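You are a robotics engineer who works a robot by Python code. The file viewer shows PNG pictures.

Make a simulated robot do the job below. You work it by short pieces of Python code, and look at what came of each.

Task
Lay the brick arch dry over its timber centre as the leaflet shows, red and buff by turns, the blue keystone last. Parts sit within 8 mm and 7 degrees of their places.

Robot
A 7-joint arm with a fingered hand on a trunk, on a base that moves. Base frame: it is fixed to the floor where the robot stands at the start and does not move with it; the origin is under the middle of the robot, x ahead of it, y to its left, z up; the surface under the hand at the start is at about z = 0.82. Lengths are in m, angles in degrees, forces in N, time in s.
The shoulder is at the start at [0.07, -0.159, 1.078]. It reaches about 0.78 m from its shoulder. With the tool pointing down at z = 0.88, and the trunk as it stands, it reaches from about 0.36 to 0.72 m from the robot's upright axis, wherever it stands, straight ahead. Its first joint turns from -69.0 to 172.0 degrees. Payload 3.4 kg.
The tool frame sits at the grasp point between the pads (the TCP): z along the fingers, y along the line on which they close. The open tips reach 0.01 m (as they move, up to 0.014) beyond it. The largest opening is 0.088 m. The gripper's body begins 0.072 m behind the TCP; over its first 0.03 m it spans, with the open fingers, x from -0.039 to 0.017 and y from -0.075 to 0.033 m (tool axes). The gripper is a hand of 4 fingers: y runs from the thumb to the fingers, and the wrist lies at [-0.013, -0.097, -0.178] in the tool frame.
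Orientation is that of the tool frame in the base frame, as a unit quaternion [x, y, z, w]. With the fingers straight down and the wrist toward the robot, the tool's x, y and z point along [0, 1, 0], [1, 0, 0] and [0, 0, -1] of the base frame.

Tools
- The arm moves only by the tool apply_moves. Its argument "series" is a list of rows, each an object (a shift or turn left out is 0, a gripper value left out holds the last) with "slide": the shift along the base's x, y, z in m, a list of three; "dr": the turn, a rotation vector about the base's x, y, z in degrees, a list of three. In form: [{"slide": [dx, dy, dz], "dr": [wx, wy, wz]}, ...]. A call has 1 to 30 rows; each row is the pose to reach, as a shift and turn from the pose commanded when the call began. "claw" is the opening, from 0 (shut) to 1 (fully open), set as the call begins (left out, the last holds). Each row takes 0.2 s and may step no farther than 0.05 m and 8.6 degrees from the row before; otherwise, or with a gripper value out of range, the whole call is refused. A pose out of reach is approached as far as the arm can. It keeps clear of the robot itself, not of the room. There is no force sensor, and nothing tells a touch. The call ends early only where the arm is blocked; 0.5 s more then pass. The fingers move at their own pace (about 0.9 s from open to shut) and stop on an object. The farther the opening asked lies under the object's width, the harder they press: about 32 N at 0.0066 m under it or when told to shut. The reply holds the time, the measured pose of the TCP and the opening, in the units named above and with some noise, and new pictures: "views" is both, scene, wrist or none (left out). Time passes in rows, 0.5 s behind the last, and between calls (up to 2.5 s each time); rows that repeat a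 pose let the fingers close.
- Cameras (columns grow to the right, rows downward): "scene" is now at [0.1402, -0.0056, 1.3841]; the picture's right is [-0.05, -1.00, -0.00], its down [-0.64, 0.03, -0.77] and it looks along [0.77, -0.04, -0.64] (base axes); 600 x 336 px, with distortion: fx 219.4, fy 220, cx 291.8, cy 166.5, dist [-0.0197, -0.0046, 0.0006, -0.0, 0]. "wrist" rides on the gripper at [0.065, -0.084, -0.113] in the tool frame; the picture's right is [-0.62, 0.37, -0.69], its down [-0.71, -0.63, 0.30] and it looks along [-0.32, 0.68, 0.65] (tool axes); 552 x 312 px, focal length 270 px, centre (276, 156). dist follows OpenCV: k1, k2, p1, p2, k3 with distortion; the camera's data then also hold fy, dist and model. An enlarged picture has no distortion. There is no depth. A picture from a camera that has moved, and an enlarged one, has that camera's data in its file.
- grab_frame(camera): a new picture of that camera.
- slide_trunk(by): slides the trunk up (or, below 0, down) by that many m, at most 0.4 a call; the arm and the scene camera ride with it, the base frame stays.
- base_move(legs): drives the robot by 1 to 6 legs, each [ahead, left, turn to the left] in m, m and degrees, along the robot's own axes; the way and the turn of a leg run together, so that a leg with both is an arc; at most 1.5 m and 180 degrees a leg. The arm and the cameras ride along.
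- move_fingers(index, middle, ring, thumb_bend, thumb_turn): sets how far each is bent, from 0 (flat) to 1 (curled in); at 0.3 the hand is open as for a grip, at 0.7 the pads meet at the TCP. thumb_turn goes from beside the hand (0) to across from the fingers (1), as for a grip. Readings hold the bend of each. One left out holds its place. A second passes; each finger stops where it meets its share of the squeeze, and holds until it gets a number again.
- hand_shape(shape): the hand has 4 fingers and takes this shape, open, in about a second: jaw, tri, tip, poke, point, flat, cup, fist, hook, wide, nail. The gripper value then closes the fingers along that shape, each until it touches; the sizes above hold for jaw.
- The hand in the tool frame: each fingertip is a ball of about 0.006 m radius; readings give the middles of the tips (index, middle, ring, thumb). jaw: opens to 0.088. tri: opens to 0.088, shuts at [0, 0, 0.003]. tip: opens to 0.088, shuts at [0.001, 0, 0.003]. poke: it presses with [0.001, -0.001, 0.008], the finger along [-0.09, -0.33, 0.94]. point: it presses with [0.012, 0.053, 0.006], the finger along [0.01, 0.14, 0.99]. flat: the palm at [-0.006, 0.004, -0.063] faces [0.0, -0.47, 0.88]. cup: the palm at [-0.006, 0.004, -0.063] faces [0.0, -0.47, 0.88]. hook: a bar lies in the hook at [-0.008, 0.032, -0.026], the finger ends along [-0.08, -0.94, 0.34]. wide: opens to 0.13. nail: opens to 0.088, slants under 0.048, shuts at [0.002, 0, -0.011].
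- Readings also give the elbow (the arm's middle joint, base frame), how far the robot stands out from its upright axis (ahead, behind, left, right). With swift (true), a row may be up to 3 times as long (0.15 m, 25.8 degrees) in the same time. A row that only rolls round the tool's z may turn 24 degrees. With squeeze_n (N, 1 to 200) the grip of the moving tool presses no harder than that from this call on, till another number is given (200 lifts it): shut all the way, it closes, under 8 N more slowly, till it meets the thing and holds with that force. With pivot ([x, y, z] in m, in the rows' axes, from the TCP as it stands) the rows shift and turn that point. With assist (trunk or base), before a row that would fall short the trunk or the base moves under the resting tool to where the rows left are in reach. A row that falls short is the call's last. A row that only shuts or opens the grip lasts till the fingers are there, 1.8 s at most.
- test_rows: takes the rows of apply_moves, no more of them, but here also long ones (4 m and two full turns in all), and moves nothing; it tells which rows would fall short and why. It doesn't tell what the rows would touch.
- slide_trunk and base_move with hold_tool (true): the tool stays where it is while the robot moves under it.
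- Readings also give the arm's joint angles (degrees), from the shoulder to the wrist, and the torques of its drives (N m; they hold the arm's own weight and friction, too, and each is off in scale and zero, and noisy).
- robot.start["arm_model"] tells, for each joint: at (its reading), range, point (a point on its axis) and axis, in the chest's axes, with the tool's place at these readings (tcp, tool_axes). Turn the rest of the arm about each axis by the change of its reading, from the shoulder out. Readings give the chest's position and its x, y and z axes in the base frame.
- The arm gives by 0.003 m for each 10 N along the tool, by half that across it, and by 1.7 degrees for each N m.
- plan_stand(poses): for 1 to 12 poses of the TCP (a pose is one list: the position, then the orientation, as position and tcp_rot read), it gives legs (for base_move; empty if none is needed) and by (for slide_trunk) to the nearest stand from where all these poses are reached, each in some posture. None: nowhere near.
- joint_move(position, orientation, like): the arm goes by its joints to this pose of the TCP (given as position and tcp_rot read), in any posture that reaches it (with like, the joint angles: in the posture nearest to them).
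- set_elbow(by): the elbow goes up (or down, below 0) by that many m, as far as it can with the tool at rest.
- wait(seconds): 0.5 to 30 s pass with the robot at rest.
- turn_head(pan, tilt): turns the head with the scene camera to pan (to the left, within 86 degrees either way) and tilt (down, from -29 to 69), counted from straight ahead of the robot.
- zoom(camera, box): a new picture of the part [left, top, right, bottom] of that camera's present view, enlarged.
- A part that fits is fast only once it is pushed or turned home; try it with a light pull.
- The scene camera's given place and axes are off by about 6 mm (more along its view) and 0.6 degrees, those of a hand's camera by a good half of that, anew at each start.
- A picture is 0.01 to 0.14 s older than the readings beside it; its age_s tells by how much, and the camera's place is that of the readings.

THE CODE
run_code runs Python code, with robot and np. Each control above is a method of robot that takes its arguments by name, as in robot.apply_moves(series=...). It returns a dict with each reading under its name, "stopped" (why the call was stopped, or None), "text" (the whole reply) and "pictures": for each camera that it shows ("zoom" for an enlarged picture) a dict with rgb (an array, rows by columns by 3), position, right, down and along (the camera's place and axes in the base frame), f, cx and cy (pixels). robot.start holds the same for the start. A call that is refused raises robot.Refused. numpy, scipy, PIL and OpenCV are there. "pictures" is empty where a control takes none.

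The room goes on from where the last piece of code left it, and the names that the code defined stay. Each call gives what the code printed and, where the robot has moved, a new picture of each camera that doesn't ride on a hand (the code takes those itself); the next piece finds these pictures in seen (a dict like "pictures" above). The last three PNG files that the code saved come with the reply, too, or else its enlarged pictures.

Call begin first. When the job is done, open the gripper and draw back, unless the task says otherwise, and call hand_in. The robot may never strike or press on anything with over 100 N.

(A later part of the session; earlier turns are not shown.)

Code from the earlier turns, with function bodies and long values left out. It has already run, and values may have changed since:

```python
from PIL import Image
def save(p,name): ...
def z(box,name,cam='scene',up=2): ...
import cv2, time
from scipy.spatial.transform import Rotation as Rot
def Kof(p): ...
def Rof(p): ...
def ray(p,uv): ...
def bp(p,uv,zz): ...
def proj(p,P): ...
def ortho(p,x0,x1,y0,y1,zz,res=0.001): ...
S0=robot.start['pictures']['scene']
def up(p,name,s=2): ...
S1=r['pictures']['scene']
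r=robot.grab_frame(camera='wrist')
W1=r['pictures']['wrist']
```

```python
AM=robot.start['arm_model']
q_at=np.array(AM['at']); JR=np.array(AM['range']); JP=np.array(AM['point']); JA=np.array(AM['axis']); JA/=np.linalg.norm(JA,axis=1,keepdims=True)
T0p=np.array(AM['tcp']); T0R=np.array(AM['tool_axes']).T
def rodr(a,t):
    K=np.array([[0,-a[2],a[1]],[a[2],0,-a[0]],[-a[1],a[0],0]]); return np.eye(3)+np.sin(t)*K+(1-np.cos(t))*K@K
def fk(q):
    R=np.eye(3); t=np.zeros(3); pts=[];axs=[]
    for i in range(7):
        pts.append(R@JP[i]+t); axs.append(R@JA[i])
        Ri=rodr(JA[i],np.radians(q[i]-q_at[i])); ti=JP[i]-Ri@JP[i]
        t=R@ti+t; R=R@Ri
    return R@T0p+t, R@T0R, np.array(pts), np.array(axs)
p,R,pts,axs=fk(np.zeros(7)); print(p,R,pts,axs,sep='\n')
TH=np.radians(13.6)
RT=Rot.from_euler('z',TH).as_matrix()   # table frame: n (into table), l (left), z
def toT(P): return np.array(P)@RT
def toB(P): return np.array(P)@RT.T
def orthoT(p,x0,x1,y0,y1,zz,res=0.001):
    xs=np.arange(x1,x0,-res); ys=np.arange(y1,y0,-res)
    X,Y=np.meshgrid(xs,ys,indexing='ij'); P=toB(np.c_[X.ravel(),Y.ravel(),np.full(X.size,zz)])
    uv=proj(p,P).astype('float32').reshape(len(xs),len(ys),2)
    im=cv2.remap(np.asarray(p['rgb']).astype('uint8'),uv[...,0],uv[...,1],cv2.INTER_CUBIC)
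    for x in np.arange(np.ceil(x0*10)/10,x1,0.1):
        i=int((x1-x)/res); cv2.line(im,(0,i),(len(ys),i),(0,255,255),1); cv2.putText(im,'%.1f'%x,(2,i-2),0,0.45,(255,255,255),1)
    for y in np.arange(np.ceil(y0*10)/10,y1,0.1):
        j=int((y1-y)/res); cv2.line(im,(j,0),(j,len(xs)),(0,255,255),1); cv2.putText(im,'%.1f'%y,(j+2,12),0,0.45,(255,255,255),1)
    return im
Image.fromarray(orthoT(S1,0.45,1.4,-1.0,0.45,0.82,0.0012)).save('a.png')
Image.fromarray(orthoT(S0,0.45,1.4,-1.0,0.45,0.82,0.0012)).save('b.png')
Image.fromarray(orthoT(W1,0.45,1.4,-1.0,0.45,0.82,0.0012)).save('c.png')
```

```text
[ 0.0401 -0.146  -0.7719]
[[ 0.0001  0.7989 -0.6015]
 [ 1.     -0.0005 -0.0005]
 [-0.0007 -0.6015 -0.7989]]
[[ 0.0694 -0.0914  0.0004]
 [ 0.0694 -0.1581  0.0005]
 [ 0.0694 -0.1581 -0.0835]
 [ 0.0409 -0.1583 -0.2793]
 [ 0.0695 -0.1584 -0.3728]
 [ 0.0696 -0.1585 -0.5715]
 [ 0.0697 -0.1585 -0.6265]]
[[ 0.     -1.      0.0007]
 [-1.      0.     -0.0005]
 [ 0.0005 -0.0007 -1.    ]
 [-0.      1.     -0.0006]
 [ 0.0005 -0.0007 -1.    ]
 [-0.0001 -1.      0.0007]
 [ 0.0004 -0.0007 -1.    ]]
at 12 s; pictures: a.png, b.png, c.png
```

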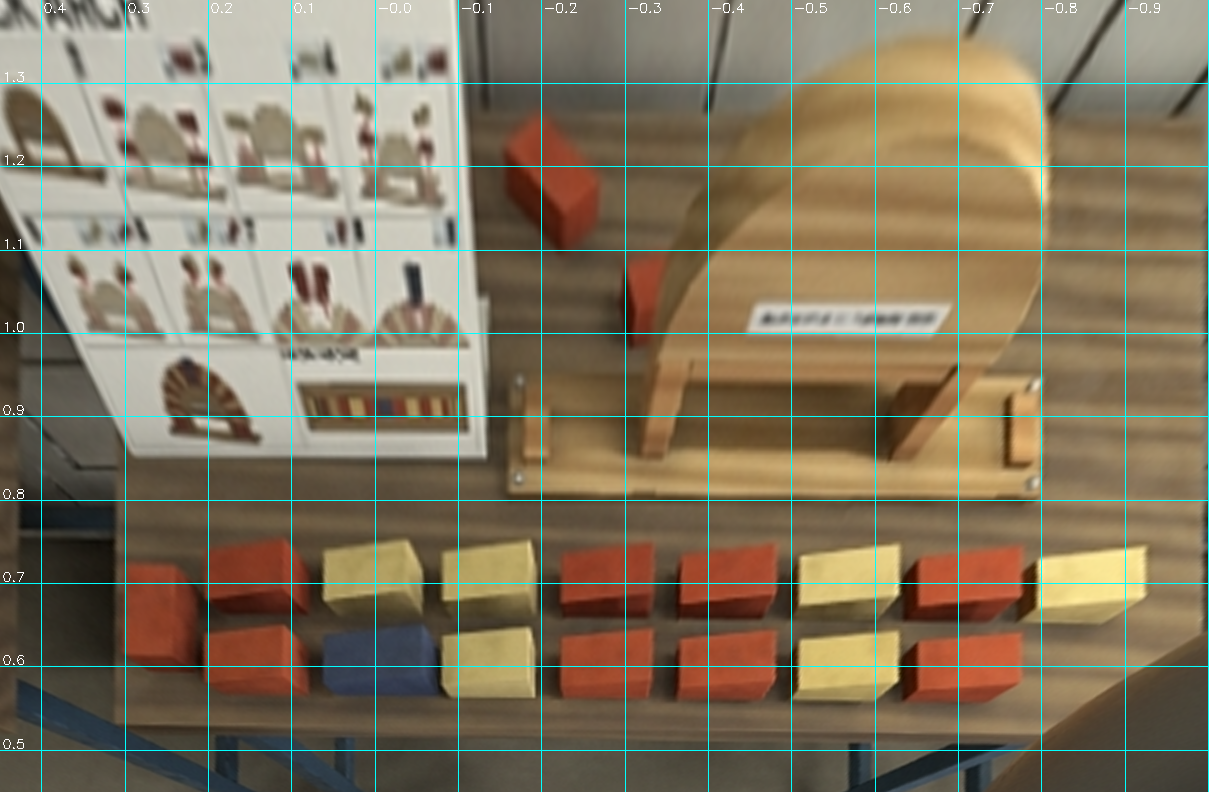

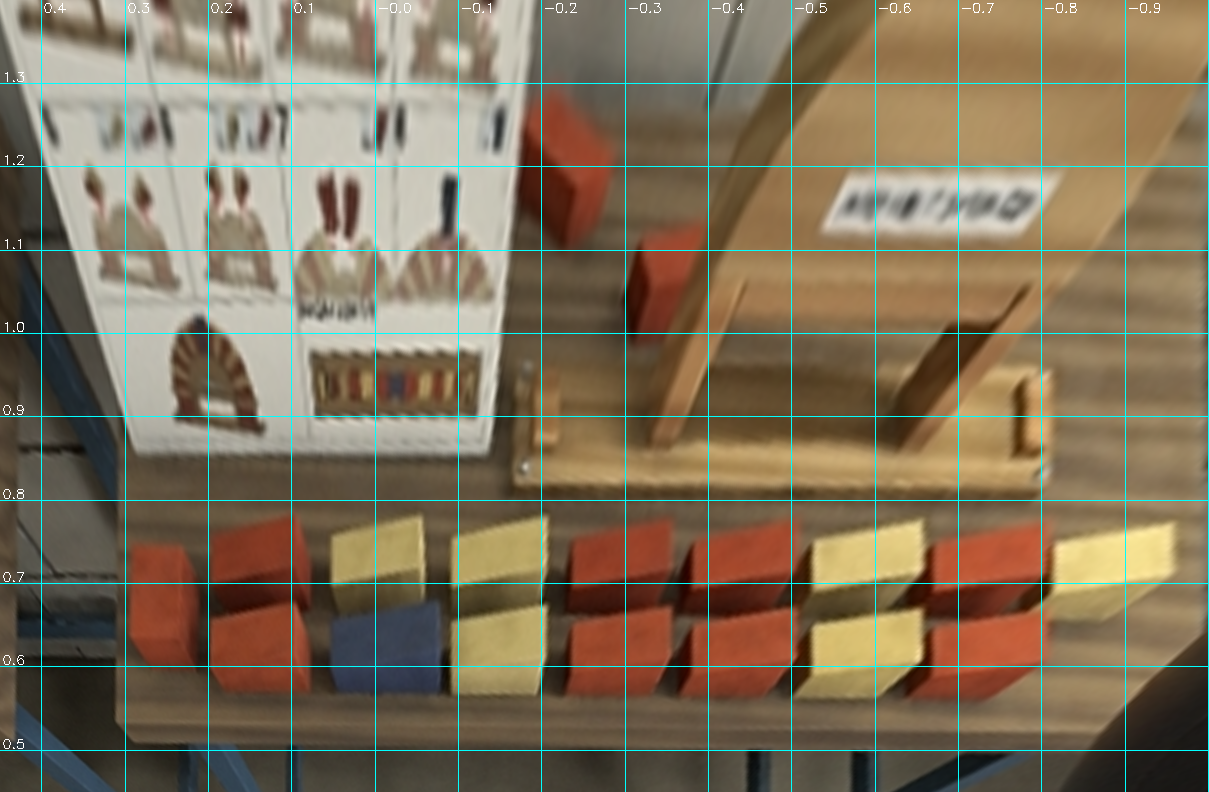

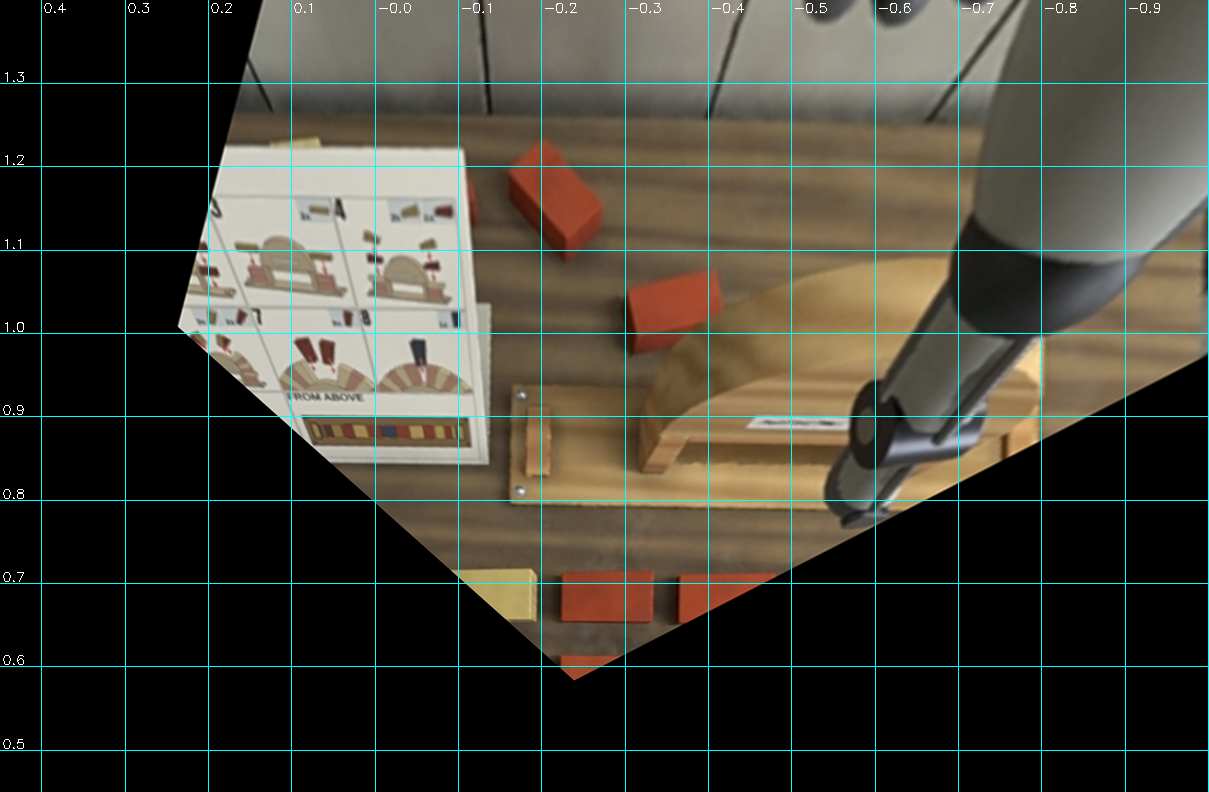

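```python
from scipy.optimize import least_squares
ST={}
def upd(r):
    global ST
    if 'position' in r: ST=r
    if r.get('stopped'): print('STOPPED:',r['stopped'])
    return r
upd(robot.wait(seconds=0.5))
def curT():
    return toT(ST['position']), RT.T@Rot.from_quat(ST['tcp_rot']).as_matrix()
def chestT():
    return toT(ST['chest position']), RT.T@np.array(ST['chest axes']).T
def Rz(a): return Rot.from_euler('z',a,degrees=True).as_matrix()
def Rx(a): return Rot.from_euler('x',a,degrees=True).as_matrix()
def Ry(a): return Rot.from_euler('y',a,degrees=True).as_matrix()
RD=np.array([[0,1,0],[1,0,0],[0,0,-1.]])  # tool down, wrist toward robot (table frame)
def ik(pc,Rc,q0,w=0.0,qref=None,margin=2,iters=80):
    q=np.array(q0,float); lo=JR[:,0]+margin; hi=JR[:,1]-margin
    q=np.clip(q,lo,hi)
    for it in range(iters):
        p,R,pts,axs=fk(q)
        e=np.r_[pc-p,0.25*Rot.from_matrix(Rc@R.T).as_rotvec()]
        if np.linalg.norm(e)<2e-4: break
        J=np.vstack([np.cross(axs,p-pts).T,0.25*axs.T])
        free=np.ones(7,bool)
        for _ in range(3):
            Jf=J*free
            dq=np.degrees(Jf.T@np.linalg.solve(Jf@Jf.T+3e-4*np.eye(6),e))
            bad=((q<=lo+1e-6)&(dq<0))|((q>=hi-1e-6)&(dq>0))
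            if not (bad&free).any(): break
            free&=~bad
        m=np.abs(dq).max()
        if m>15: dq*=15/m
        q=np.clip(q+dq,lo,hi)
    return q,np.linalg.norm(e)
rng=np.random.default_rng(0)
def ik_all(pT,RTt,chest,n=20,margin=2):
    cp,cR=chest; pc=cR.T@(np.array(pT)-cp); Rc=cR.T@RTt; out=[]
    for i in range(n):
        q,e=ik(pc,Rc,rng.uniform(JR[:,0],JR[:,1]),margin=margin,iters=50)
        if e<5e-4: out.append(q)
    return out
def armpts(q,chest):
    cp,cR=chest; p,R,pts,axs=fk(q); return np.vstack([pts,p])@cR.T+cp
print(curT(),chestT()); print(armpts(ST['joint angles'],chestT()))
CAMP=np.array([0.065,-0.084,-0.113]); 
CAMR=np.array([[-0.62,0.37,-0.69],[-0.71,-0.63,0.30],[-0.32,0.68,0.65]]).T
p,R=curT(); print(R.T@(toT(W1['position'])-p), R.T@RT.T@Rof(W1))
CAMR=R.T@RT.T@Rof(W1); CAMP=R.T@(toT(W1['position'])-p)
print(robot.test_rows(series=[{'slide':[0,0,-0.05]}])['text'])
```

```text
(array([ 0.6956, -0.2602,  1.4132]), array([[ 0.0008,  1.    , -0.004 ],
       [ 1.    , -0.0007,  0.0019],
       [ 0.0019, -0.004 , -1.    ]])) (array([ 0.15  , -0.1991,  1.2084]), array([[ 1.    ,  0.0007,  0.0005],
       [-0.0007,  1.    , -0.0006],
       [-0.0005,  0.0006,  1.    ]]))
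[[ 0.2193 -0.2906  1.2087]
 [ 0.2193 -0.3573  1.2087]
 [ 0.2492 -0.3544  1.2871]
 [ 0.3444 -0.339   1.4598]
 [ 0.4191 -0.3208  1.5203]
 [ 0.5975 -0.2716  1.5925]
 [ 0.6307 -0.2715  1.5485]
 [ 0.6944 -0.2588  1.4146]]
[ 0.0671 -0.0854 -0.11  ] [[-0.6196 -0.7145 -0.3251]
 [ 0.3658 -0.6293  0.6857]
 [-0.6945  0.3059  0.6513]]
every row is in reach
fingertips at the last pose, as now bent (base frame): [[0.782, -0.072, 1.361], [0.786, -0.085, 1.36], [0.789, -0.099, 1.363], [0.687, -0.1, 1.363]]
at 13 s; pictures: scene
```

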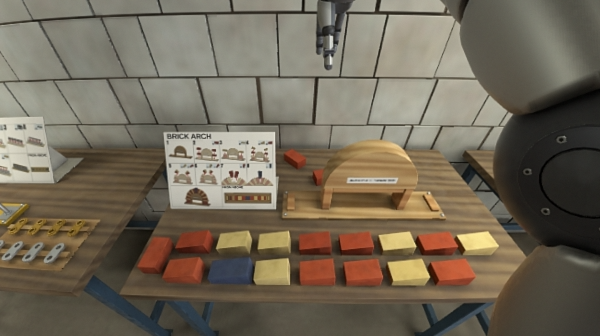

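```python
for i in range(6):
    r=upd(robot.wait(seconds=0.5)); g=robot.grab_frame(camera='wrist'); w=g['pictures']['wrist']; s=robot.grab_frame(camera='scene')['pictures']['scene']
    print(r['position'],r['tcp_rot'],r['chest position'],r['robot x, y, heading'],w['position'],w['along'],s['position'],s['along'])
print(g.keys())
print(r['joint angles'], r['chest axes'])
```

```text
[0.7374, -0.0894, 1.4132] [0.619, 0.786, -0.001, -0.002] [0.1926, -0.1584, 1.2084] [0.1943, -0.1609, 13.4] [ 0.6395 -0.0445  1.5236] [ 0.7399 -0.1547 -0.6548] [ 0.328  -0.1257  1.514 ] [ 0.7434  0.1802 -0.6441]
[0.7374, -0.0894, 1.4132] [0.619, 0.786, -0.001, -0.002] [0.1926, -0.1584, 1.2084] [0.1942, -0.1609, 13.4] [ 0.6395 -0.0445  1.5236] [ 0.7399 -0.1547 -0.6548] [ 0.328  -0.1257  1.514 ] [ 0.7434  0.1802 -0.6441]
[0.7374, -0.0894, 1.4132] [0.619, 0.786, -0.001, -0.002] [0.1926, -0.1584, 1.2084] [0.1942, -0.1609, 13.4] [ 0.6395 -0.0445  1.5236] [ 0.7399 -0.1547 -0.6548] [ 0.328  -0.1257  1.514 ] [ 0.7434  0.1802 -0.6441]
[0.7373, -0.0894, 1.4132] [0.619, 0.786, -0.001, -0.002] [0.1926, -0.1584, 1.2084] [0.1942, -0.1609, 13.4] [ 0.6395 -0.0445  1.5236] [ 0.7399 -0.1547 -0.6548] [ 0.328  -0.1257  1.514 ] [ 0.7434  0.1802 -0.6441]
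[0.7374, -0.0894, 1.4132] [0.619, 0.786, -0.001, -0.002] [0.1926, -0.1584, 1.2084] [0.1942, -0.1609, 13.4] [ 0.6395 -0.0445  1.5236] [ 0.7399 -0.1547 -0.6548] [ 0.328  -0.1257  1.514 ] [ 0.7434  0.1802 -0.6441]
[0.7374, -0.0894, 1.4132] [0.619, 0.786, -0.001, -0.002] [0.1926, -0.1584, 1.2084] [0.1942, -0.1609, 13.4] [ 0.6395 -0.0445  1.5236] [ 0.7399 -0.1547 -0.6548] [ 0.328  -0.1257  1.514 ] [ 0.7434  0.1802 -0.6441]
dict_keys(['stopped', 'text', 'taken', 'pictures'])
[159.1, -2.0, 17.6, 48.1, -14.2, -75.5, 14.8] [[0.9721, 0.2345, -0.0005], [-0.2345, 0.9721, 0.0007], [0.0007, -0.0005, 1.0]]
at 16 s; pictures: scene
```

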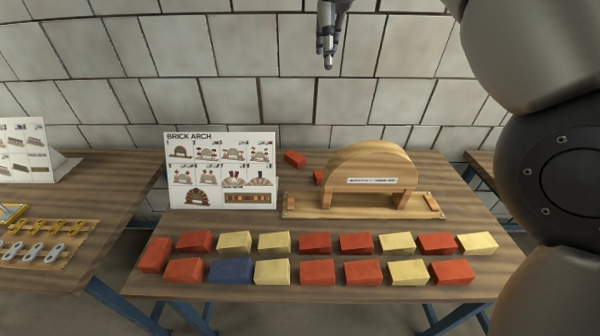

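```python
def rows_to(way,step=0.04,astep=7.0,start=None):
    p0,R0=start if start is not None else curT()
    rows=[]; pa,Ra=p0,R0
    for w in way:
        pb=np.array(w[0],float); Rb=w[1] if len(w)>1 and w[1] is not None else Ra
        st=w[2] if len(w)>2 else step
        rv=Rot.from_matrix(Rb@Ra.T).as_rotvec()
        n=max(1,int(np.ceil(np.linalg.norm(pb-pa)/st-1e-6)),int(np.ceil(np.degrees(np.linalg.norm(rv))/astep)))
        for i in range(1,n+1):
            p=pa+(pb-pa)*i/n; R=Rot.from_rotvec(rv*i/n).as_matrix()@Ra
            rows.append((p,R))
        pa,Ra=pb,Rb
    return rows
def ser(rows,p0,R0):
    return [{'slide':[float(x) for x in toB(p-p0)],'dr':[float(x) for x in toB(Rot.from_matrix(R@R0.T).as_rotvec(degrees=True))]} for p,R in rows]
def test(way,**k):
    p0,R0=curT(); rows=rows_to(way,**k)
    if len(rows)>30: rows=rows_to([(w[0],w[1] if len(w)>1 else None) for w in way],step=0.15,astep=25)
    return robot.test_rows(series=ser(rows,p0,R0))['text']
def go(way,step=0.04,astep=7.0,**kw):
    rows=rows_to(way,step,astep); p0,R0=curT()
    while rows:
        ch,rows=rows[:30],rows[30:]
        r=upd(robot.apply_moves(series=ser(ch,p0,R0),**kw)); kw.pop('claw',None)
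        p,R=curT(); e=np.linalg.norm(p-ch[-1][0]); ea=Rot.from_matrix(R@ch[-1][1].T).magnitude()*57.3
        if r.get('stopped') or e>0.012 or ea>5:
            print('go: off by %.4f m %.1f deg'%(e,ea), r['text'][:400]); return False
        p0,R0=ch[-1]
    return True
def jm(pT,RTt,like=None):
    kw={} if like is None else {'like':[float(x) for x in like]}
    return upd(robot.joint_move(position=[float(x) for x in toB(pT)],orientation=[float(x) for x in Rot.from_matrix(RT@RTt).as_quat()],**kw))
def status():
    p,R=curT(); c,cR=chestT()
    print('tcp',p,'rotvec vs RD',Rot.from_matrix(R@RD.T).as_rotvec(degrees=True).round(1),'gap',ST['finger_gap'],'q',ST['joint angles'],'chest',c,'hd %.1f'%np.degrees(np.arctan2(cR[1,0],cR[0,0])),'elbow',toT(ST['elbow']))
def wr(name=None,s=2):
    w=robot.grab_frame(camera='wrist')['pictures']['wrist']; w['st']=ST
    if name: up(w,name,s)
    return w
def sc(name=None,s=2):
    w=robot.grab_frame(camera='scene')['pictures']['scene']; w['st']=ST
    if name: up(w,name,s)
    return w
tp=[0.30,-0.72,1.10]; tR=Rz(110)@RD
for q in ik_all(tp,tR,chestT(),10): print(q.round(0))
print(test([([0.5,-0.6,1.35],Rz(40)@RD),(tp,tR)]))
```

```text
[  46.  123.  116.   81.  -46. -113. -146.]
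[-20. 144. 107.  81.   4. -96. 170.]
[  27.  129.  117.   81.  -34. -105. -155.]
[ 110.   31.  -94.   81. -134.  113.  -47.]
[ 110.   31.  -94.   81. -134.  113.  -47.]
would fall short: row 12, 13, 14, 15, 16, 17, 18, 19, 20, 21 (row 12: joint 1, 6 at its end (1 is at the shoulder); short by 0.022 m and 4.0 degrees; another posture of the arm reaches the last pose; with assist the robot looks for a place from which the rows are in reach)
fingertips at the last pose, as now bent (base frame): [[0.428, -0.59, 1.098], [0.439, -0.582, 1.098], [0.45, -0.574, 1.101], [0.487, -0.67, 1.099]]
at 16 s; pictures: scene
```

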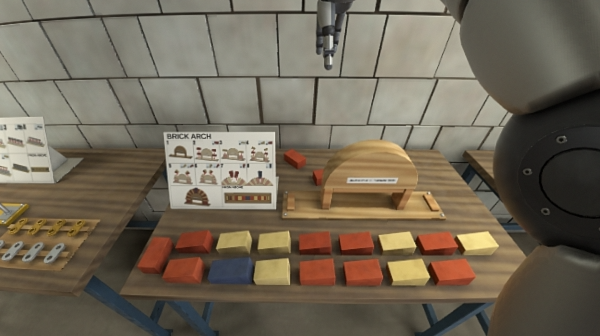

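```python
from scipy.optimize import minimize
def fkT(q,chest=None):
    cp,cR=chest if chest is not None else chestT(); p,R,pts,axs=fk(q); return cR@p+cp,cR@R
def look_q(target,campos,q0,chest=None,wp=3.0,aim=None,wq=0.002,zmin=None):
    target=np.array(target);campos=np.array(campos); q0=np.array(q0,float)
    aim=np.array([-0.35,-0.1,1.0]) if aim is None else np.array(aim,float); aim=aim/np.linalg.norm(aim)
    def f(q):
        p,R=fkT(q,chest); c=p+R@CAMP; d=R@CAMR@aim; t=target-c; t/=np.linalg.norm(t)
        ex=[0] if zmin is None else [20*max(0,zmin-p[2])]
        return np.r_[wp*(c-campos),2*(d-t),wq*(q-q0),ex]
    s=least_squares(f,np.clip(q0,JR[:,0]+7,JR[:,1]-7),bounds=(JR[:,0]+6,JR[:,1]-6))
    p,R=fkT(s.x,chest); return s.x,p,R,p+R@CAMP,s.cost
q,p,R,c,cost=look_q([0.2,-0.2,0.7],[0.3,-0.8,1.05],ST['joint angles'],aim=[-0.2,0,1]); print(q,p,c,cost); print(armpts(q,chestT()))
```

```text
[ 130.3357   80.4726  -51.4752   50.9246   13.0001 -109.      -12.8763] [ 0.25   -0.6757  0.9651] [ 0.3115 -0.795   1.0418] 0.03111424276092039
[[ 0.2193 -0.2907  1.2087]
 [ 0.2192 -0.3574  1.2087]
 [ 0.2298 -0.4402  1.2177]
 [ 0.249  -0.637   1.2108]
 [ 0.2491 -0.7241  1.1663]
 [ 0.2363 -0.8676  1.0294]
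 [ 0.238  -0.8188  1.004 ]
 [ 0.25   -0.6757  0.9651]]
at 16 s; pictures: none, as the robot has not moved
```

```python
r=jm(p,R,q); status(); Wb=wr('a.png')
p,R=curT(); print(R.T@(toT(Wb['position'])-p), R.T@RT.T@Rof(Wb)); print(fkT(ST['joint angles'])[0]-p); print(r['stands out'])
```

```text
tcp [ 0.2493 -0.6759  0.9653] rotvec vs RD [ 77.2  70.9 -55.2] gap 0.0877 q [130.6, 78.7, -53.8, 52.9, 14.6, -108.4, -14.0] chest [ 0.148  -0.2011  1.2062] hd -0.0 elbow [ 0.2504 -0.633   1.2163]
[ 0.0651 -0.083  -0.1117] [[-0.6218 -0.7134 -0.3232]
 [ 0.3686 -0.6306  0.6829]
 [-0.691   0.3055  0.6551]]
[-0.0006  0.0004  0.0008]
[0.244, 0.26, 0.243, 0.719]
at 20 s; pictures: scene, a.png
```

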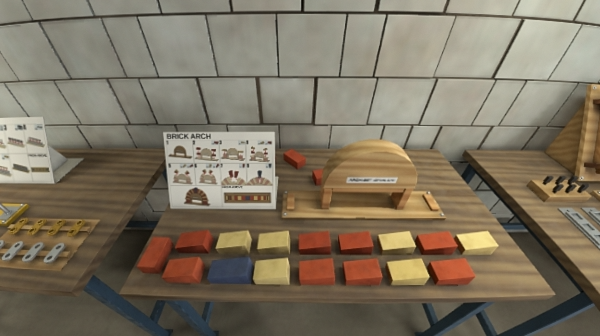

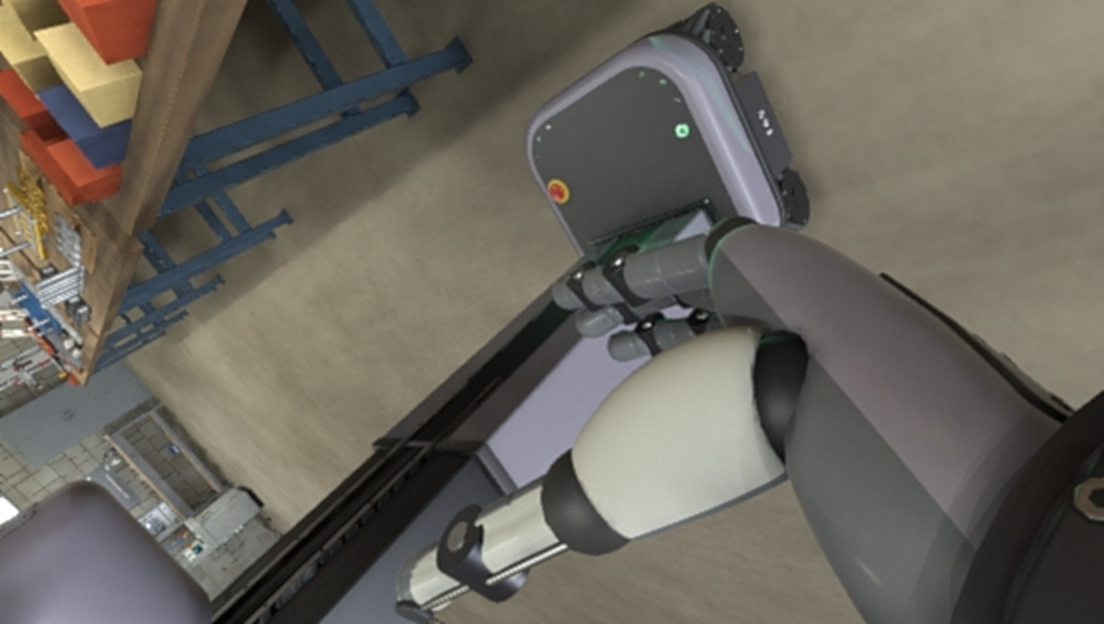

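```python
def orthoL(p,n0,n1,z0,z1,l,res=0.002):
    ns=np.arange(n0,n1,res); zs=np.arange(z1,z0,-res)
    Z,N=np.meshgrid(zs,ns,indexing='ij'); P=toB(np.c_[N.ravel(),np.full(N.size,l),Z.ravel()])
    uv=proj(p,P).astype('float32').reshape(len(zs),len(ns),2)
    im=cv2.remap(np.asarray(p['rgb']).astype('uint8'),uv[...,0],uv[...,1],cv2.INTER_CUBIC)
    for x in np.arange(np.ceil(z0*10)/10,z1,0.1):
        i=int((z1-x)/res); cv2.line(im,(0,i),(len(ns),i),(0,255,255),1); cv2.putText(im,'%.1f'%x,(2,i-2),0,0.45,(255,255,255),1)
    for y in np.arange(np.ceil(n0*10)/10,n1,0.1):
        j=int((y-n0)/res); cv2.line(im,(j,0),(j,len(zs)),(0,255,255),1); cv2.putText(im,'%.1f'%y,(j+2,12),0,0.45,(255,255,255),1)
    return im
Image.fromarray(orthoL(Wb,-0.2,0.7,0,1.4,-0.2)).save('a.png')
q,p,R,c,cost=look_q([0.15,-0.2,1.0],[0.25,-0.8,0.95],ST['joint angles'],aim=[-0.45,0,1]); print(q,p,c,cost)
```

```text
[ 120.5306   76.5531  -57.4645   69.3685    0.1933 -109.        1.916 ] [ 0.1552 -0.6125  0.9877] [ 0.2433 -0.7391  0.9767] 0.02429289856568786
at 20 s; pictures: a.png
```

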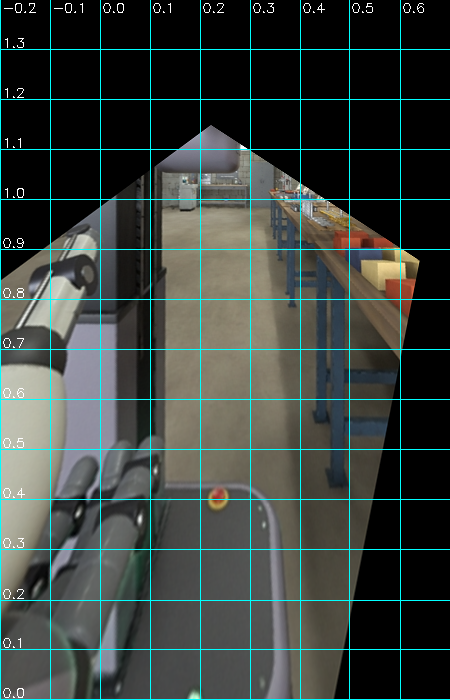

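```python
r=jm([0.62,-0.35,1.36],RD,[150,10,10,60,-10,-70,10]); status()
def baseT():
    x,y,h=ST['robot x, y, heading']; c,cR=chestT()
    return np.array([c[0],c[1],np.degrees(np.arctan2(cR[1,0],cR[0,0]))])
def drive(n,l,h=None,**kw):
    b=baseT(); h=b[2] if h is None else h
    d=Rz(-b[2])@np.array([n-b[0],l-b[1],0]); dh=h-b[2]
    legs=[]
    if np.linalg.norm(d)>0.003: legs.append([float(d[0]),float(d[1]),0])
    if abs(dh)>0.3: legs.append([0,0,float(dh)])
    if legs: r=upd(robot.base_move(legs=legs,**kw))
    return baseT()
print(drive(0.36,-0.2,0)); status()
q,p,R,c,cost=look_q([1.15,0.05,0.82],[0.92,-0.22,1.36],ST['joint angles'],zmin=1.22); print(q,p,c,cost); print(armpts(q,chestT()))
```

```text
tcp [ 0.6205 -0.3502  1.3604] rotvec vs RD [ 0.1 -0.3 -0.1] gap 0.0877 q [155.3, 43.1, 64.6, 88.8, -69.7, -85.4, 40.4] chest [ 0.1499 -0.2009  1.2071] hd -0.0 elbow [ 0.3213 -0.5289  1.4032]
[ 0.3612 -0.1989  0.0513]
tcp [ 0.8313 -0.3484  1.3597] rotvec vs RD [ 0.2 -0.3 -0. ] gap 0.0877 q [155.3, 43.2, 64.5, 88.9, -69.7, -85.3, 40.5] chest [ 0.3612 -0.1989  1.2076] hd 0.1 elbow [ 0.5367 -0.5283  1.4058]
[122.408   29.3948  68.6131  68.3905 -54.2215 -61.9751  51.761 ] [ 0.957  -0.2168  1.2198] [ 0.9143 -0.221   1.3684] 0.005717970366817702
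[[ 0.4306 -0.2902  1.2079]
 [ 0.4307 -0.3569  1.2078]
 [ 0.4924 -0.3981  1.247 ]
 [ 0.6531 -0.4709  1.3367]
 [ 0.7424 -0.4387  1.3605]
 [ 0.9035 -0.3247  1.3831]
 [ 0.9249 -0.3008  1.3384]
 [ 0.957  -0.2168  1.2198]]
at 26 s; pictures: scene
```

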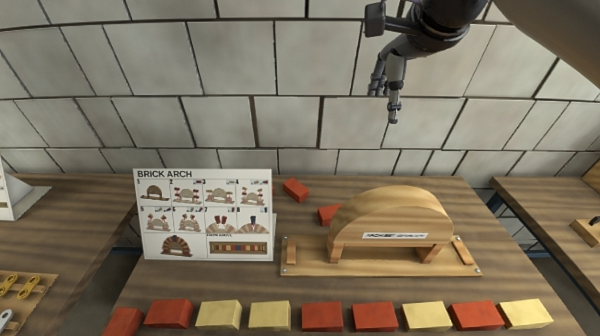

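```python
print(test([(p,R)]))
go([(p,R)]); status(); W2=wr('a.png'); S2=sc()
Image.fromarray(orthoT(W2,0.75,1.4,-0.6,0.45,0.82,0.001)).save('b.png')
```

```text
every row is in reach
fingertips at the last pose, as now bent (base frame): [[1.027, 0.029, 1.206], [1.027, 0.018, 1.198], [1.028, 0.005, 1.193], [0.935, 0.005, 1.235]]
tcp [ 0.9576 -0.217   1.2198] rotvec vs RD [33.9 16.7 -7.3] gap 0.0876 q [123.7, 28.8, 66.7, 68.3, -52.4, -61.5, 51.5] chest [ 0.362  -0.1975  1.2081] hd 0.1 elbow [ 0.6505 -0.4672  1.3414]
at 29 s; pictures: scene, a.png, b.png
```

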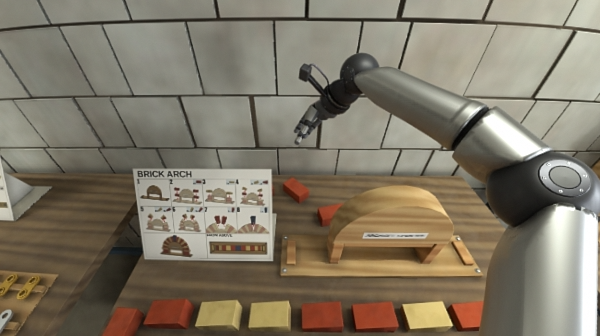

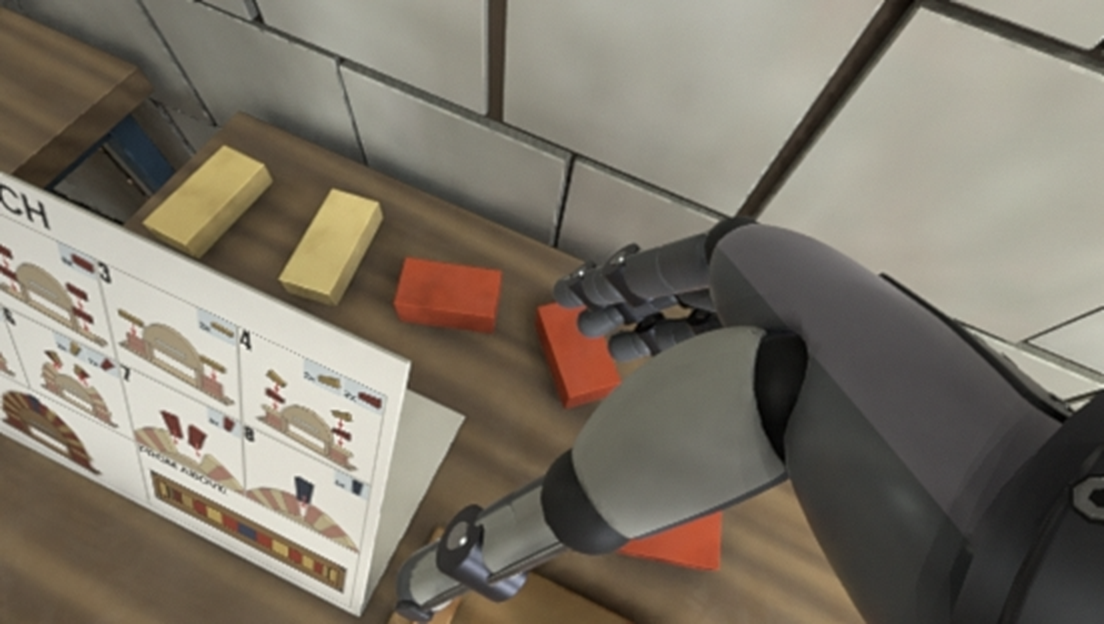

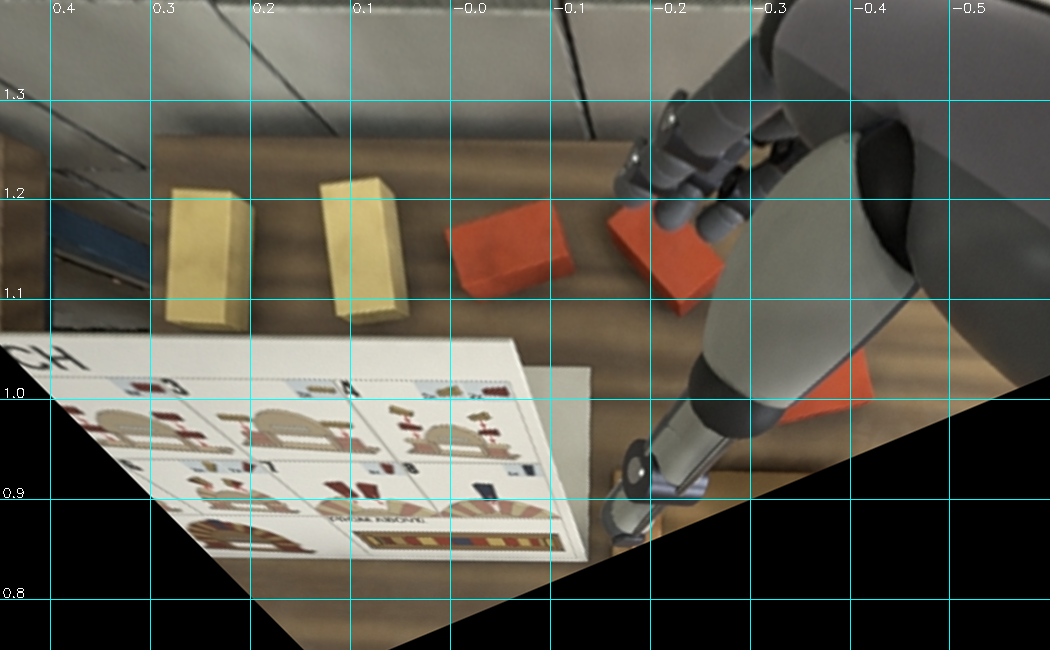

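```python
VW=[W1,W2]; VS=[S0,S1,S2]
views=[([1.0,0.0,0.95],[0.85,-0.05,1.40]),([0.9,0.0,0.9],[0.62,-0.12,1.36]),([0.87,-0.25,0.85],[0.70,-0.30,1.36]),([0.87,-0.5,0.9],[0.65,-0.55,1.36]),([0.9,-0.1,0.9],[0.72,-0.62,1.33])]
plans=[]; q0=ST['joint angles']
for t,c in views:
    q,p,R,cc,cost=look_q(t,c,q0,zmin=1.22); print(q.round(0),p,cc,round(cost,4)); plans.append((p,R)); q0=q
for i,(p,R) in enumerate(plans):
    t=test([(p,R)])
    if not t.startswith('every'): print(i,t); continue
    go([(p,R)]); upd(robot.wait(seconds=0.5)); VW.append(wr()); VS.append(sc()); status()
def sheet(ps,name,cols=2):
    ims=[np.asarray(p['rgb'] if isinstance(p,dict) else p).astype('uint8') for p in ps]
    h=max(i.shape[0] for i in ims); w=max(i.shape[1] for i in ims); rows=-(-len(ims)//cols)
    out=np.zeros((h*rows,w*cols,3),'uint8')
    for k,i in enumerate(ims): out[k//cols*h:k//cols*h+i.shape[0],k%cols*w:k%cols*w+i.shape[1]]=i
    Image.fromarray(out).save(name)
sheet(VW[2:],'a.png')
```

```text
[134.   5.  66.  61. -54. -77.  61.] [ 0.8882 -0.0993  1.2553] [ 0.8476 -0.054   1.3975] 0.0022
[146.  25.  79. 108. -66. -70.  38.] [ 0.7371 -0.1278  1.2595] [ 0.6235 -0.1141  1.3634] 0.0076
[144.  56.  68. 109. -65. -85.  28.] [ 0.7734 -0.3403  1.2306] [ 0.7011 -0.297   1.3602] 0.0029
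[ 149.   94.   76.   99.  -82. -107.   12.] [ 0.7164 -0.5968  1.2283] [ 0.6534 -0.5481  1.3609] 0.0053
[140.  92.  65.  80. -44. -98.  26.] [ 0.7411 -0.5552  1.2193] [ 0.715  -0.6195  1.3575] 0.0081
tcp [ 0.8886 -0.0972  1.2584] rotvec vs RD [13.1 17.1 -6. ] gap 0.0876 q [133.9, 4.2, 66.0, 60.3, -53.3, -77.3, 60.0] chest [ 0.3619 -0.198   1.2062] hd 0.1 elbow [ 0.6435 -0.3513  1.392 ]
tcp [ 0.7363 -0.1295  1.257 ] rotvec vs RD [-11.5   1.1  41.1] gap 0.0876 q [147.2, 24.9, 77.6, 108.6, -64.7, -68.4, 38.2] chest [ 0.3622 -0.1986  1.2068] hd 0.0 elbow [ 0.5813 -0.4476  1.4292]
tcp [ 0.7715 -0.3407  1.2318] rotvec vs RD [-3.7 16.7 22.5] gap 0.0876 q [147.6, 54.2, 63.7, 108.6, -62.8, -83.9, 27.3] chest [ 0.361  -0.1992  1.2066] hd 0.0 elbow [ 0.5391 -0.5701  1.3569]
tcp [ 0.7198 -0.5963  1.2285] rotvec vs RD [ 8.6 10.7  0.4] gap 0.0876 q [161.7, 93.3, 62.7, 98.9, -82.0, -106.9, 12.7] chest [ 0.3605 -0.1991  1.208 ] hd 0.0 elbow [ 0.4465 -0.6385  1.2138]
tcp [ 0.7404 -0.5583  1.2173] rotvec vs RD [56.3 24.6 -3.8] gap 0.0876 q [153.5, 92.6, 52.5, 81.1, -45.0, -98.0, 26.9] chest [ 0.3606 -0.1993  1.208 ] hd 0.0 elbow [ 0.451  -0.6392  1.2095]
at 42 s; pictures: scene, a.png
```

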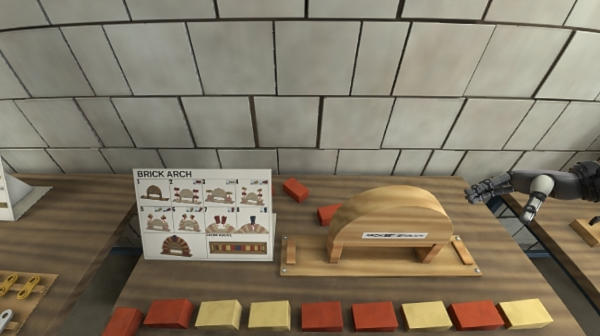

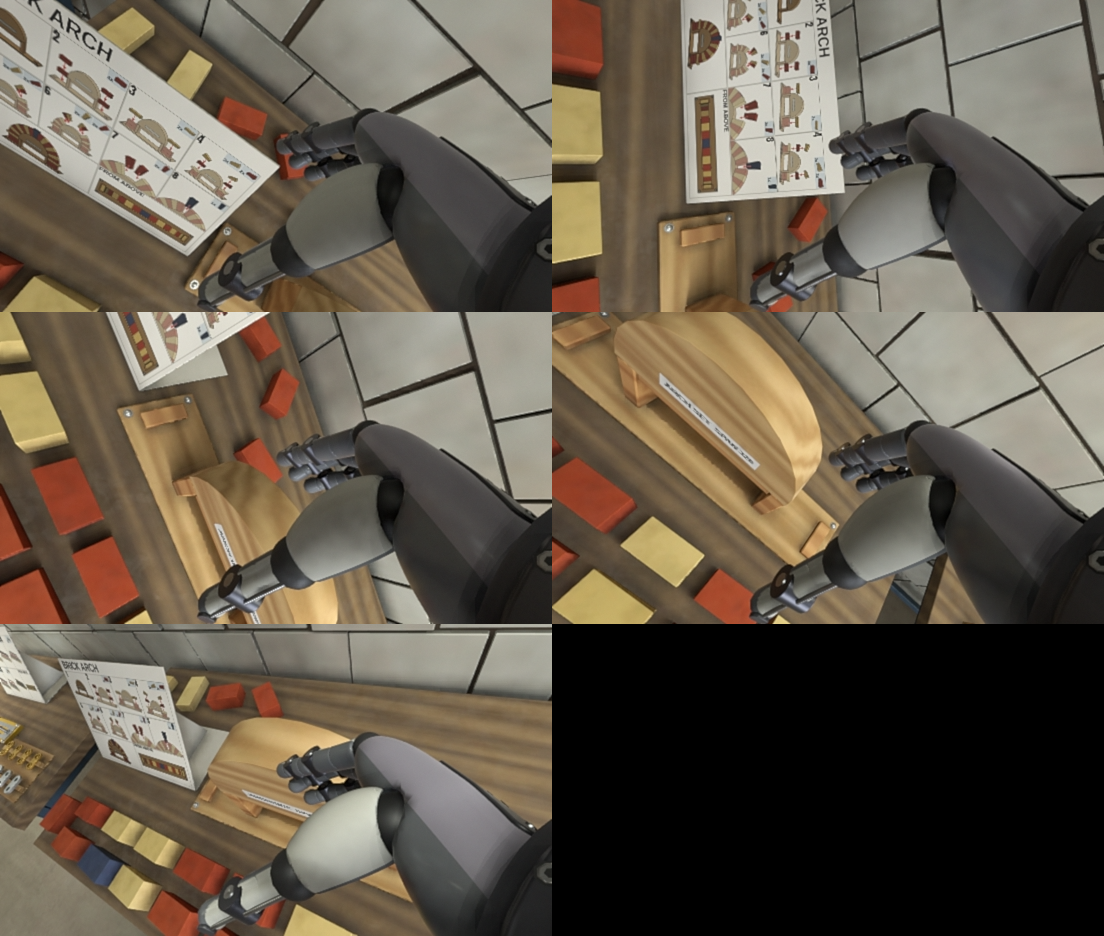

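```python
def tri(obs):
    A=np.zeros((3,3));b=np.zeros(3)
    for p,uv in obs:
        v=ray(p,[uv])[0]; M=np.eye(3)-np.outer(v,v); A+=M; b+=M@p['position']
    X=np.linalg.solve(A,b); return toT(X),[float(np.linalg.norm(proj(p,X)[0]-uv).round(1)) for p,uv in obs]
print('TR',tri([(VW[0],(175.5,81.5)),(VW[1],(205.5,181)),(VW[2],(279,166)),(VW[3],(844-552,192)),(VW[6],(162,666-624))]))
print('BR',tri([(VW[0],(81,167)),(VW[1],(180,307)),(VW[2],(187,255)),(VW[3],(687-552,202)),(VW[4],(139,389-312)),(VW[6],(194,789-624))]))
print('TL',tri([(S1,(164,132)),(S2,(133.5,169)),(VW[6],(59,659-624))]))
print('BL',tri([(S1,(171,208.5)),(S2,(144.5,259.5)),(VW[6],(101,760-624))]))
print(len(VW),len(VS))
```

```text
TR (array([ 0.9924, -0.1389,  1.0837]), [0.6, 1.4, 0.4, 1.1, 1.1])
BR (array([ 0.8425, -0.1359,  0.8273]), [0.7, 1.8, 0.7, 1.6, 0.8, 0.6])
TL (array([1.0016, 0.2851, 1.0813]), [0.7, 0.4, 1.7])
BL (array([0.8403, 0.2791, 0.8295]), [0.8, 1.4, 2.4])
7 8
at 42 s; pictures: none, as the robot has not moved
```

```python
def plane_rect(p,O,U,V,w,h,res):
    us=np.arange(0,w,res); vs=np.arange(0,h,res); VV,UU=np.meshgrid(vs,us,indexing='ij')
    P=toB(np.array(O)+UU.reshape(-1,1)*U+VV.reshape(-1,1)*V)
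    uv=proj(p,P).astype('float32').reshape(len(vs),len(us),2)
    front=(((P-p['position'])@p['along'])>0.05).reshape(len(vs),len(us))
    g=cv2.cvtColor(np.asarray(p['rgb']).astype('uint8'),cv2.COLOR_RGB2GRAY)
    m=np.full(g.shape,255,'uint8')
    if g.shape[1]==552 and abs(p['f']-269.7)<1: cv2.fillPoly(m,[np.array([[268,135],[360,100],[450,130],[552,190],[552,312],[190,312],[195,280],[270,220],[285,185]])],0)
    mm=cv2.remap(m,uv[...,0],uv[...,1],cv2.INTER_NEAREST)
    return cv2.remap(g,uv[...,0],uv[...,1],cv2.INTER_CUBIC),(mm>0)&front,uv
def match_plane(views,ref,O,U,V,w,h,res,ps=24,sr=16,npts=60,thr=0.8):
    rs=[plane_rect(p,O,U,V,w,h,res) for p in views]
    g0,m0,uv0=rs[ref]; g0b=cv2.GaussianBlur(g0,(0,0),1.5)
    me=cv2.erode(m0.astype('uint8'),np.ones((2*ps+1,2*ps+1),'uint8'),borderValue=0)
    cs=cv2.goodFeaturesToTrack(g0b,npts,0.03,ps*0.8,mask=me,blockSize=9)
    out=[]
    for c in cs.reshape(-1,2).astype(int):
        x,y=c; t=g0b[y-ps:y+ps+1,x-ps:x+ps+1]; ob={ref:uv0[y,x].astype(float)}
        for k,(g,m,uv) in enumerate(rs):
            if k==ref: continue
            a,b=max(0,y-ps-sr),max(0,x-ps-sr); win=cv2.GaussianBlur(g,(0,0),1.5)[a:y+ps+sr+1,b:x+ps+sr+1]
            cc=cv2.matchTemplate(win,t,cv2.TM_CCOEFF_NORMED); _,mx,_,(j,i)=cv2.minMaxLoc(cc)
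            if mx<thr or i in(0,cc.shape[0]-1) or j in (0,cc.shape[1]-1): continue
            if not m[a+i:a+i+2*ps+1,b+j:b+j+2*ps+1].all(): continue
            dx=0.5*(cc[i,j-1]-cc[i,j+1])/(cc[i,j-1]-2*mx+cc[i,j+1]); dy=0.5*(cc[i-1,j]-cc[i+1,j])/(cc[i-1,j]-2*mx+cc[i+1,j])
            X=toB(np.array(O)+(b+j+dx+ps)*res*U+(a+i+dy+ps)*res*V); ob[k]=proj(views[k],X)[0]
        if len(ob)>=3: out.append((toB(np.array(O)+x*res*U+y*res*V),ob))
    return out
ALLV=VW+[VS[0],VS[1],VS[2],VS[-1]]; kind=[0]*7+[1]*4
Lo=np.array([0.9935,0.282,1.0835]); LU=np.array([0,-1.,0]); LV=np.array([-0.5,0,-0.866])
tr=match_plane(ALLV,2,Lo-0.02*LU-0.02*LV,LU,LV,0.46,0.34,0.001,ps=22,sr=18,npts=50,thr=0.75)
print(len(tr),[sum(k in o for _,o in tr) for k in range(len(ALLV))])
print('wall',tri([(VW[0],(299,93*1)),(VW[0],(299,93))]) if False else '')
sheet([cv2.cvtColor(plane_rect(p,[1.31,0.5,1.5],np.array([0,-1.,0]),np.array([0,0,-1.]),1.6,0.7,0.003)[0],cv2.COLOR_GRAY2RGB) for p in ALLV],'a.png',cols=2)
```

```text
50 [26, 40, 50, 46, 3, 0, 49, 50, 50, 50, 50]
wall
at 42 s; pictures: a.png
```

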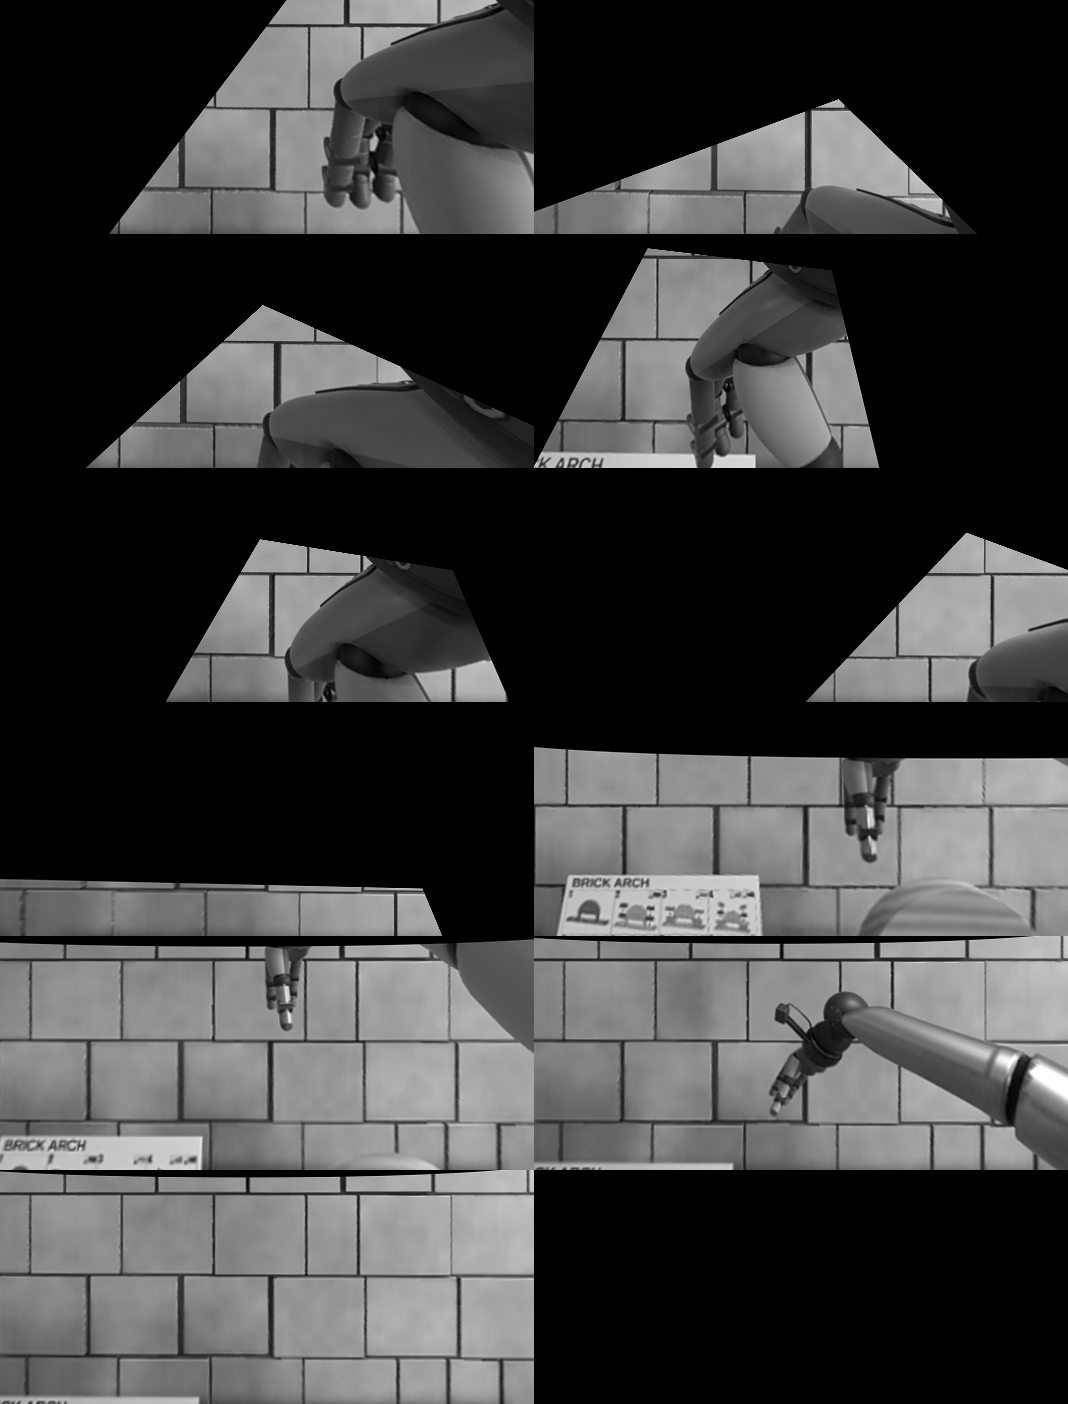

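```python
trw=match_plane(ALLV,10,[1.32,0.6,1.5],np.array([0,-1.,0]),np.array([0,0,-1.]),1.8,0.72,0.002,ps=14,sr=14,npts=45,thr=0.85)
print(len(trw),[sum(k in o for _,o in trw) for k in range(len(ALLV))])
trb=match_plane(ALLV,10,[0.96,-0.13,0.84],np.array([0,-1.,0]),np.array([-1.,0,0]),0.72,0.19,0.001,ps=9,sr=14,npts=14,thr=0.8)
print(len(trb),[sum(k in o for _,o in trb) for k in range(len(ALLV))]); print([toT(x).round(3) for x,_ in trb])
def corr(p,d):
    R=Rof(p); R2=R@Rot.from_rotvec(d[3:6]).as_matrix(); o=dict(p)
    o['position']=np.array(p['position'])+R@d[:3]; o['right'],o['down'],o['along']=R2.T; return o
from scipy.sparse import lil_matrix
def BA(views,kind,tracks,sp=0.001,sa=0.12,spx=0.35):
    nv=len(views); nt=len(tracks)
    obs=[[(j,o[k]) for j,(X,o) in enumerate(tracks) if k in o] for k in range(nv)]
    idx=[np.array([a for a,b in ob],int) for ob in obs]; uvs=[np.array([b for a,b in ob]).reshape(-1,2) for ob in obs]
    def f(x):
        X=x[12+6*nv:].reshape(-1,3); res=[]
        for k in range(nv):
            if len(idx[k]):
                d=x[6*kind[k]:6*kind[k]+6]+x[12+6*k:18+6*k]; e=(proj(corr(views[k],d),X[idx[k]])-uvs[k]).ravel()/spx
                res.append(np.sign(e)*np.sqrt(4*np.log1p(e*e/4)))
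        res.append(x[:6]/np.r_[[0.0035]*3,[0.006]*3]); res.append(x[6:12]/np.r_[[0.006]*3,[0.011]*3])
        res.append((x[12:12+6*nv].reshape(-1,6)/np.r_[[sp]*3,[np.radians(sa)]*3]).ravel())
        return np.concatenate(res)
    x0=np.r_[np.zeros(12+6*nv),np.array([X for X,o in tracks]).ravel()]
    m=len(f(x0)); S=lil_matrix((m,len(x0)),dtype=int); r=0
    for k in range(nv):
        for j in idx[k]:
            S[r:r+2,6*kind[k]:6*kind[k]+6]=1; S[r:r+2,12+6*k:18+6*k]=1; S[r:r+2,12+6*nv+3*j:15+6*nv+3*j]=1; r+=2
    for i in range(12+6*nv): S[r+i,i]=1
    from scipy.optimize._numdiff import approx_derivative
    jac=lambda x: approx_derivative(f,x,sparsity=S,method='2-point',abs_step=1e-6).toarray()
    s=least_squares(f,x0,jac=jac,x_scale='jac',max_nfev=40)
    cov=np.linalg.inv(s.jac.T@s.jac)
    return s.x,np.sqrt(np.diag(cov)),np.sqrt(np.mean(s.fun**2))
t0=time.time(); x,sd,rms=BA(ALLV,kind,tr+trw+trb); print(time.time()-t0,rms)
u=np.r_[[1000]*3,[57.3]*3]
print('wrist',x[:6]*u,sd[:6]*u); print('scene',x[6:12]*u,sd[6:12]*u); print((x[12:12+66].reshape(-1,6)*u).round(2))
X=toT(x[12+66:].reshape(-1,3)); print(X[-len(trb):]); w=X[len(tr):len(tr)+len(trw)]; print(np.linalg.lstsq(np.c_[np.ones(len(w)),w[:,1],w[:,2]-1.1],w[:,0],rcond=None)[0])
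```

```text
38 [10, 3, 3, 4, 3, 4, 2, 18, 34, 30, 38]
8 [4, 0, 0, 3, 4, 2, 2, 6, 7, 8, 8]
[array([ 0.915, -0.775,  0.84 ]), array([ 0.903, -0.747,  0.84 ]), array([ 0.924, -0.175,  0.84 ]), array([ 0.826, -0.743,  0.84 ]), array([ 0.803, -0.776,  0.84 ]), array([ 0.81 , -0.174,  0.84 ]), array([ 0.836, -0.183,  0.84 ]), array([ 0.933, -0.479,  0.84 ])]
1.672128438949585 0.2984241323460223
wrist [ 0.5573  0.5799  2.3287  0.0356 -0.0991 -0.208 ] [1.1834 1.3521 1.7859 0.1034 0.1117 0.1133]
scene [2.6751 8.8336 1.6482 0.1814 0.0701 0.1436] [1.5796 1.585  2.1474 0.1192 0.1157 0.1269]
[[ 0.7  -0.01  0.07 -0.01 -0.02  0.03]
 [-0.25 -0.52  0.03  0.05 -0.01  0.07]
 [-0.14  0.46 -0.06 -0.05  0.08 -0.03]
 [ 0.49  0.17  0.33  0.01  0.07 -0.09]
 [-0.62 -0.39  0.42  0.03 -0.09 -0.04]
 [-0.22  0.22 -0.27 -0.01 -0.04 -0.01]
 [ 0.08  0.13 -0.32 -0.01 -0.01  0.03]
 [-0.08  0.21 -0.09  0.01 -0.01  0.02]
 [ 0.45  0.01  0.51  0.01 -0.01  0.  ]
 [-0.17  0.09 -0.19  0.01  0.01 -0.01]
 [-0.14 -0.06 -0.18 -0.02  0.01 -0.01]]
[[ 0.9027 -0.7665  0.8462]
 [ 0.8917 -0.7394  0.8464]
 [ 0.9157 -0.1784  0.843 ]
 [ 0.8173 -0.7382  0.8425]
 [ 0.7966 -0.7741  0.8379]
 [ 0.8038 -0.1772  0.841 ]
 [ 0.8253 -0.1864  0.8492]
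 [ 0.9159 -0.4746  0.8538]]
[ 1.3072  0.0442 -0.1015]
at 42 s; pictures: none, as the robot has not moved
```

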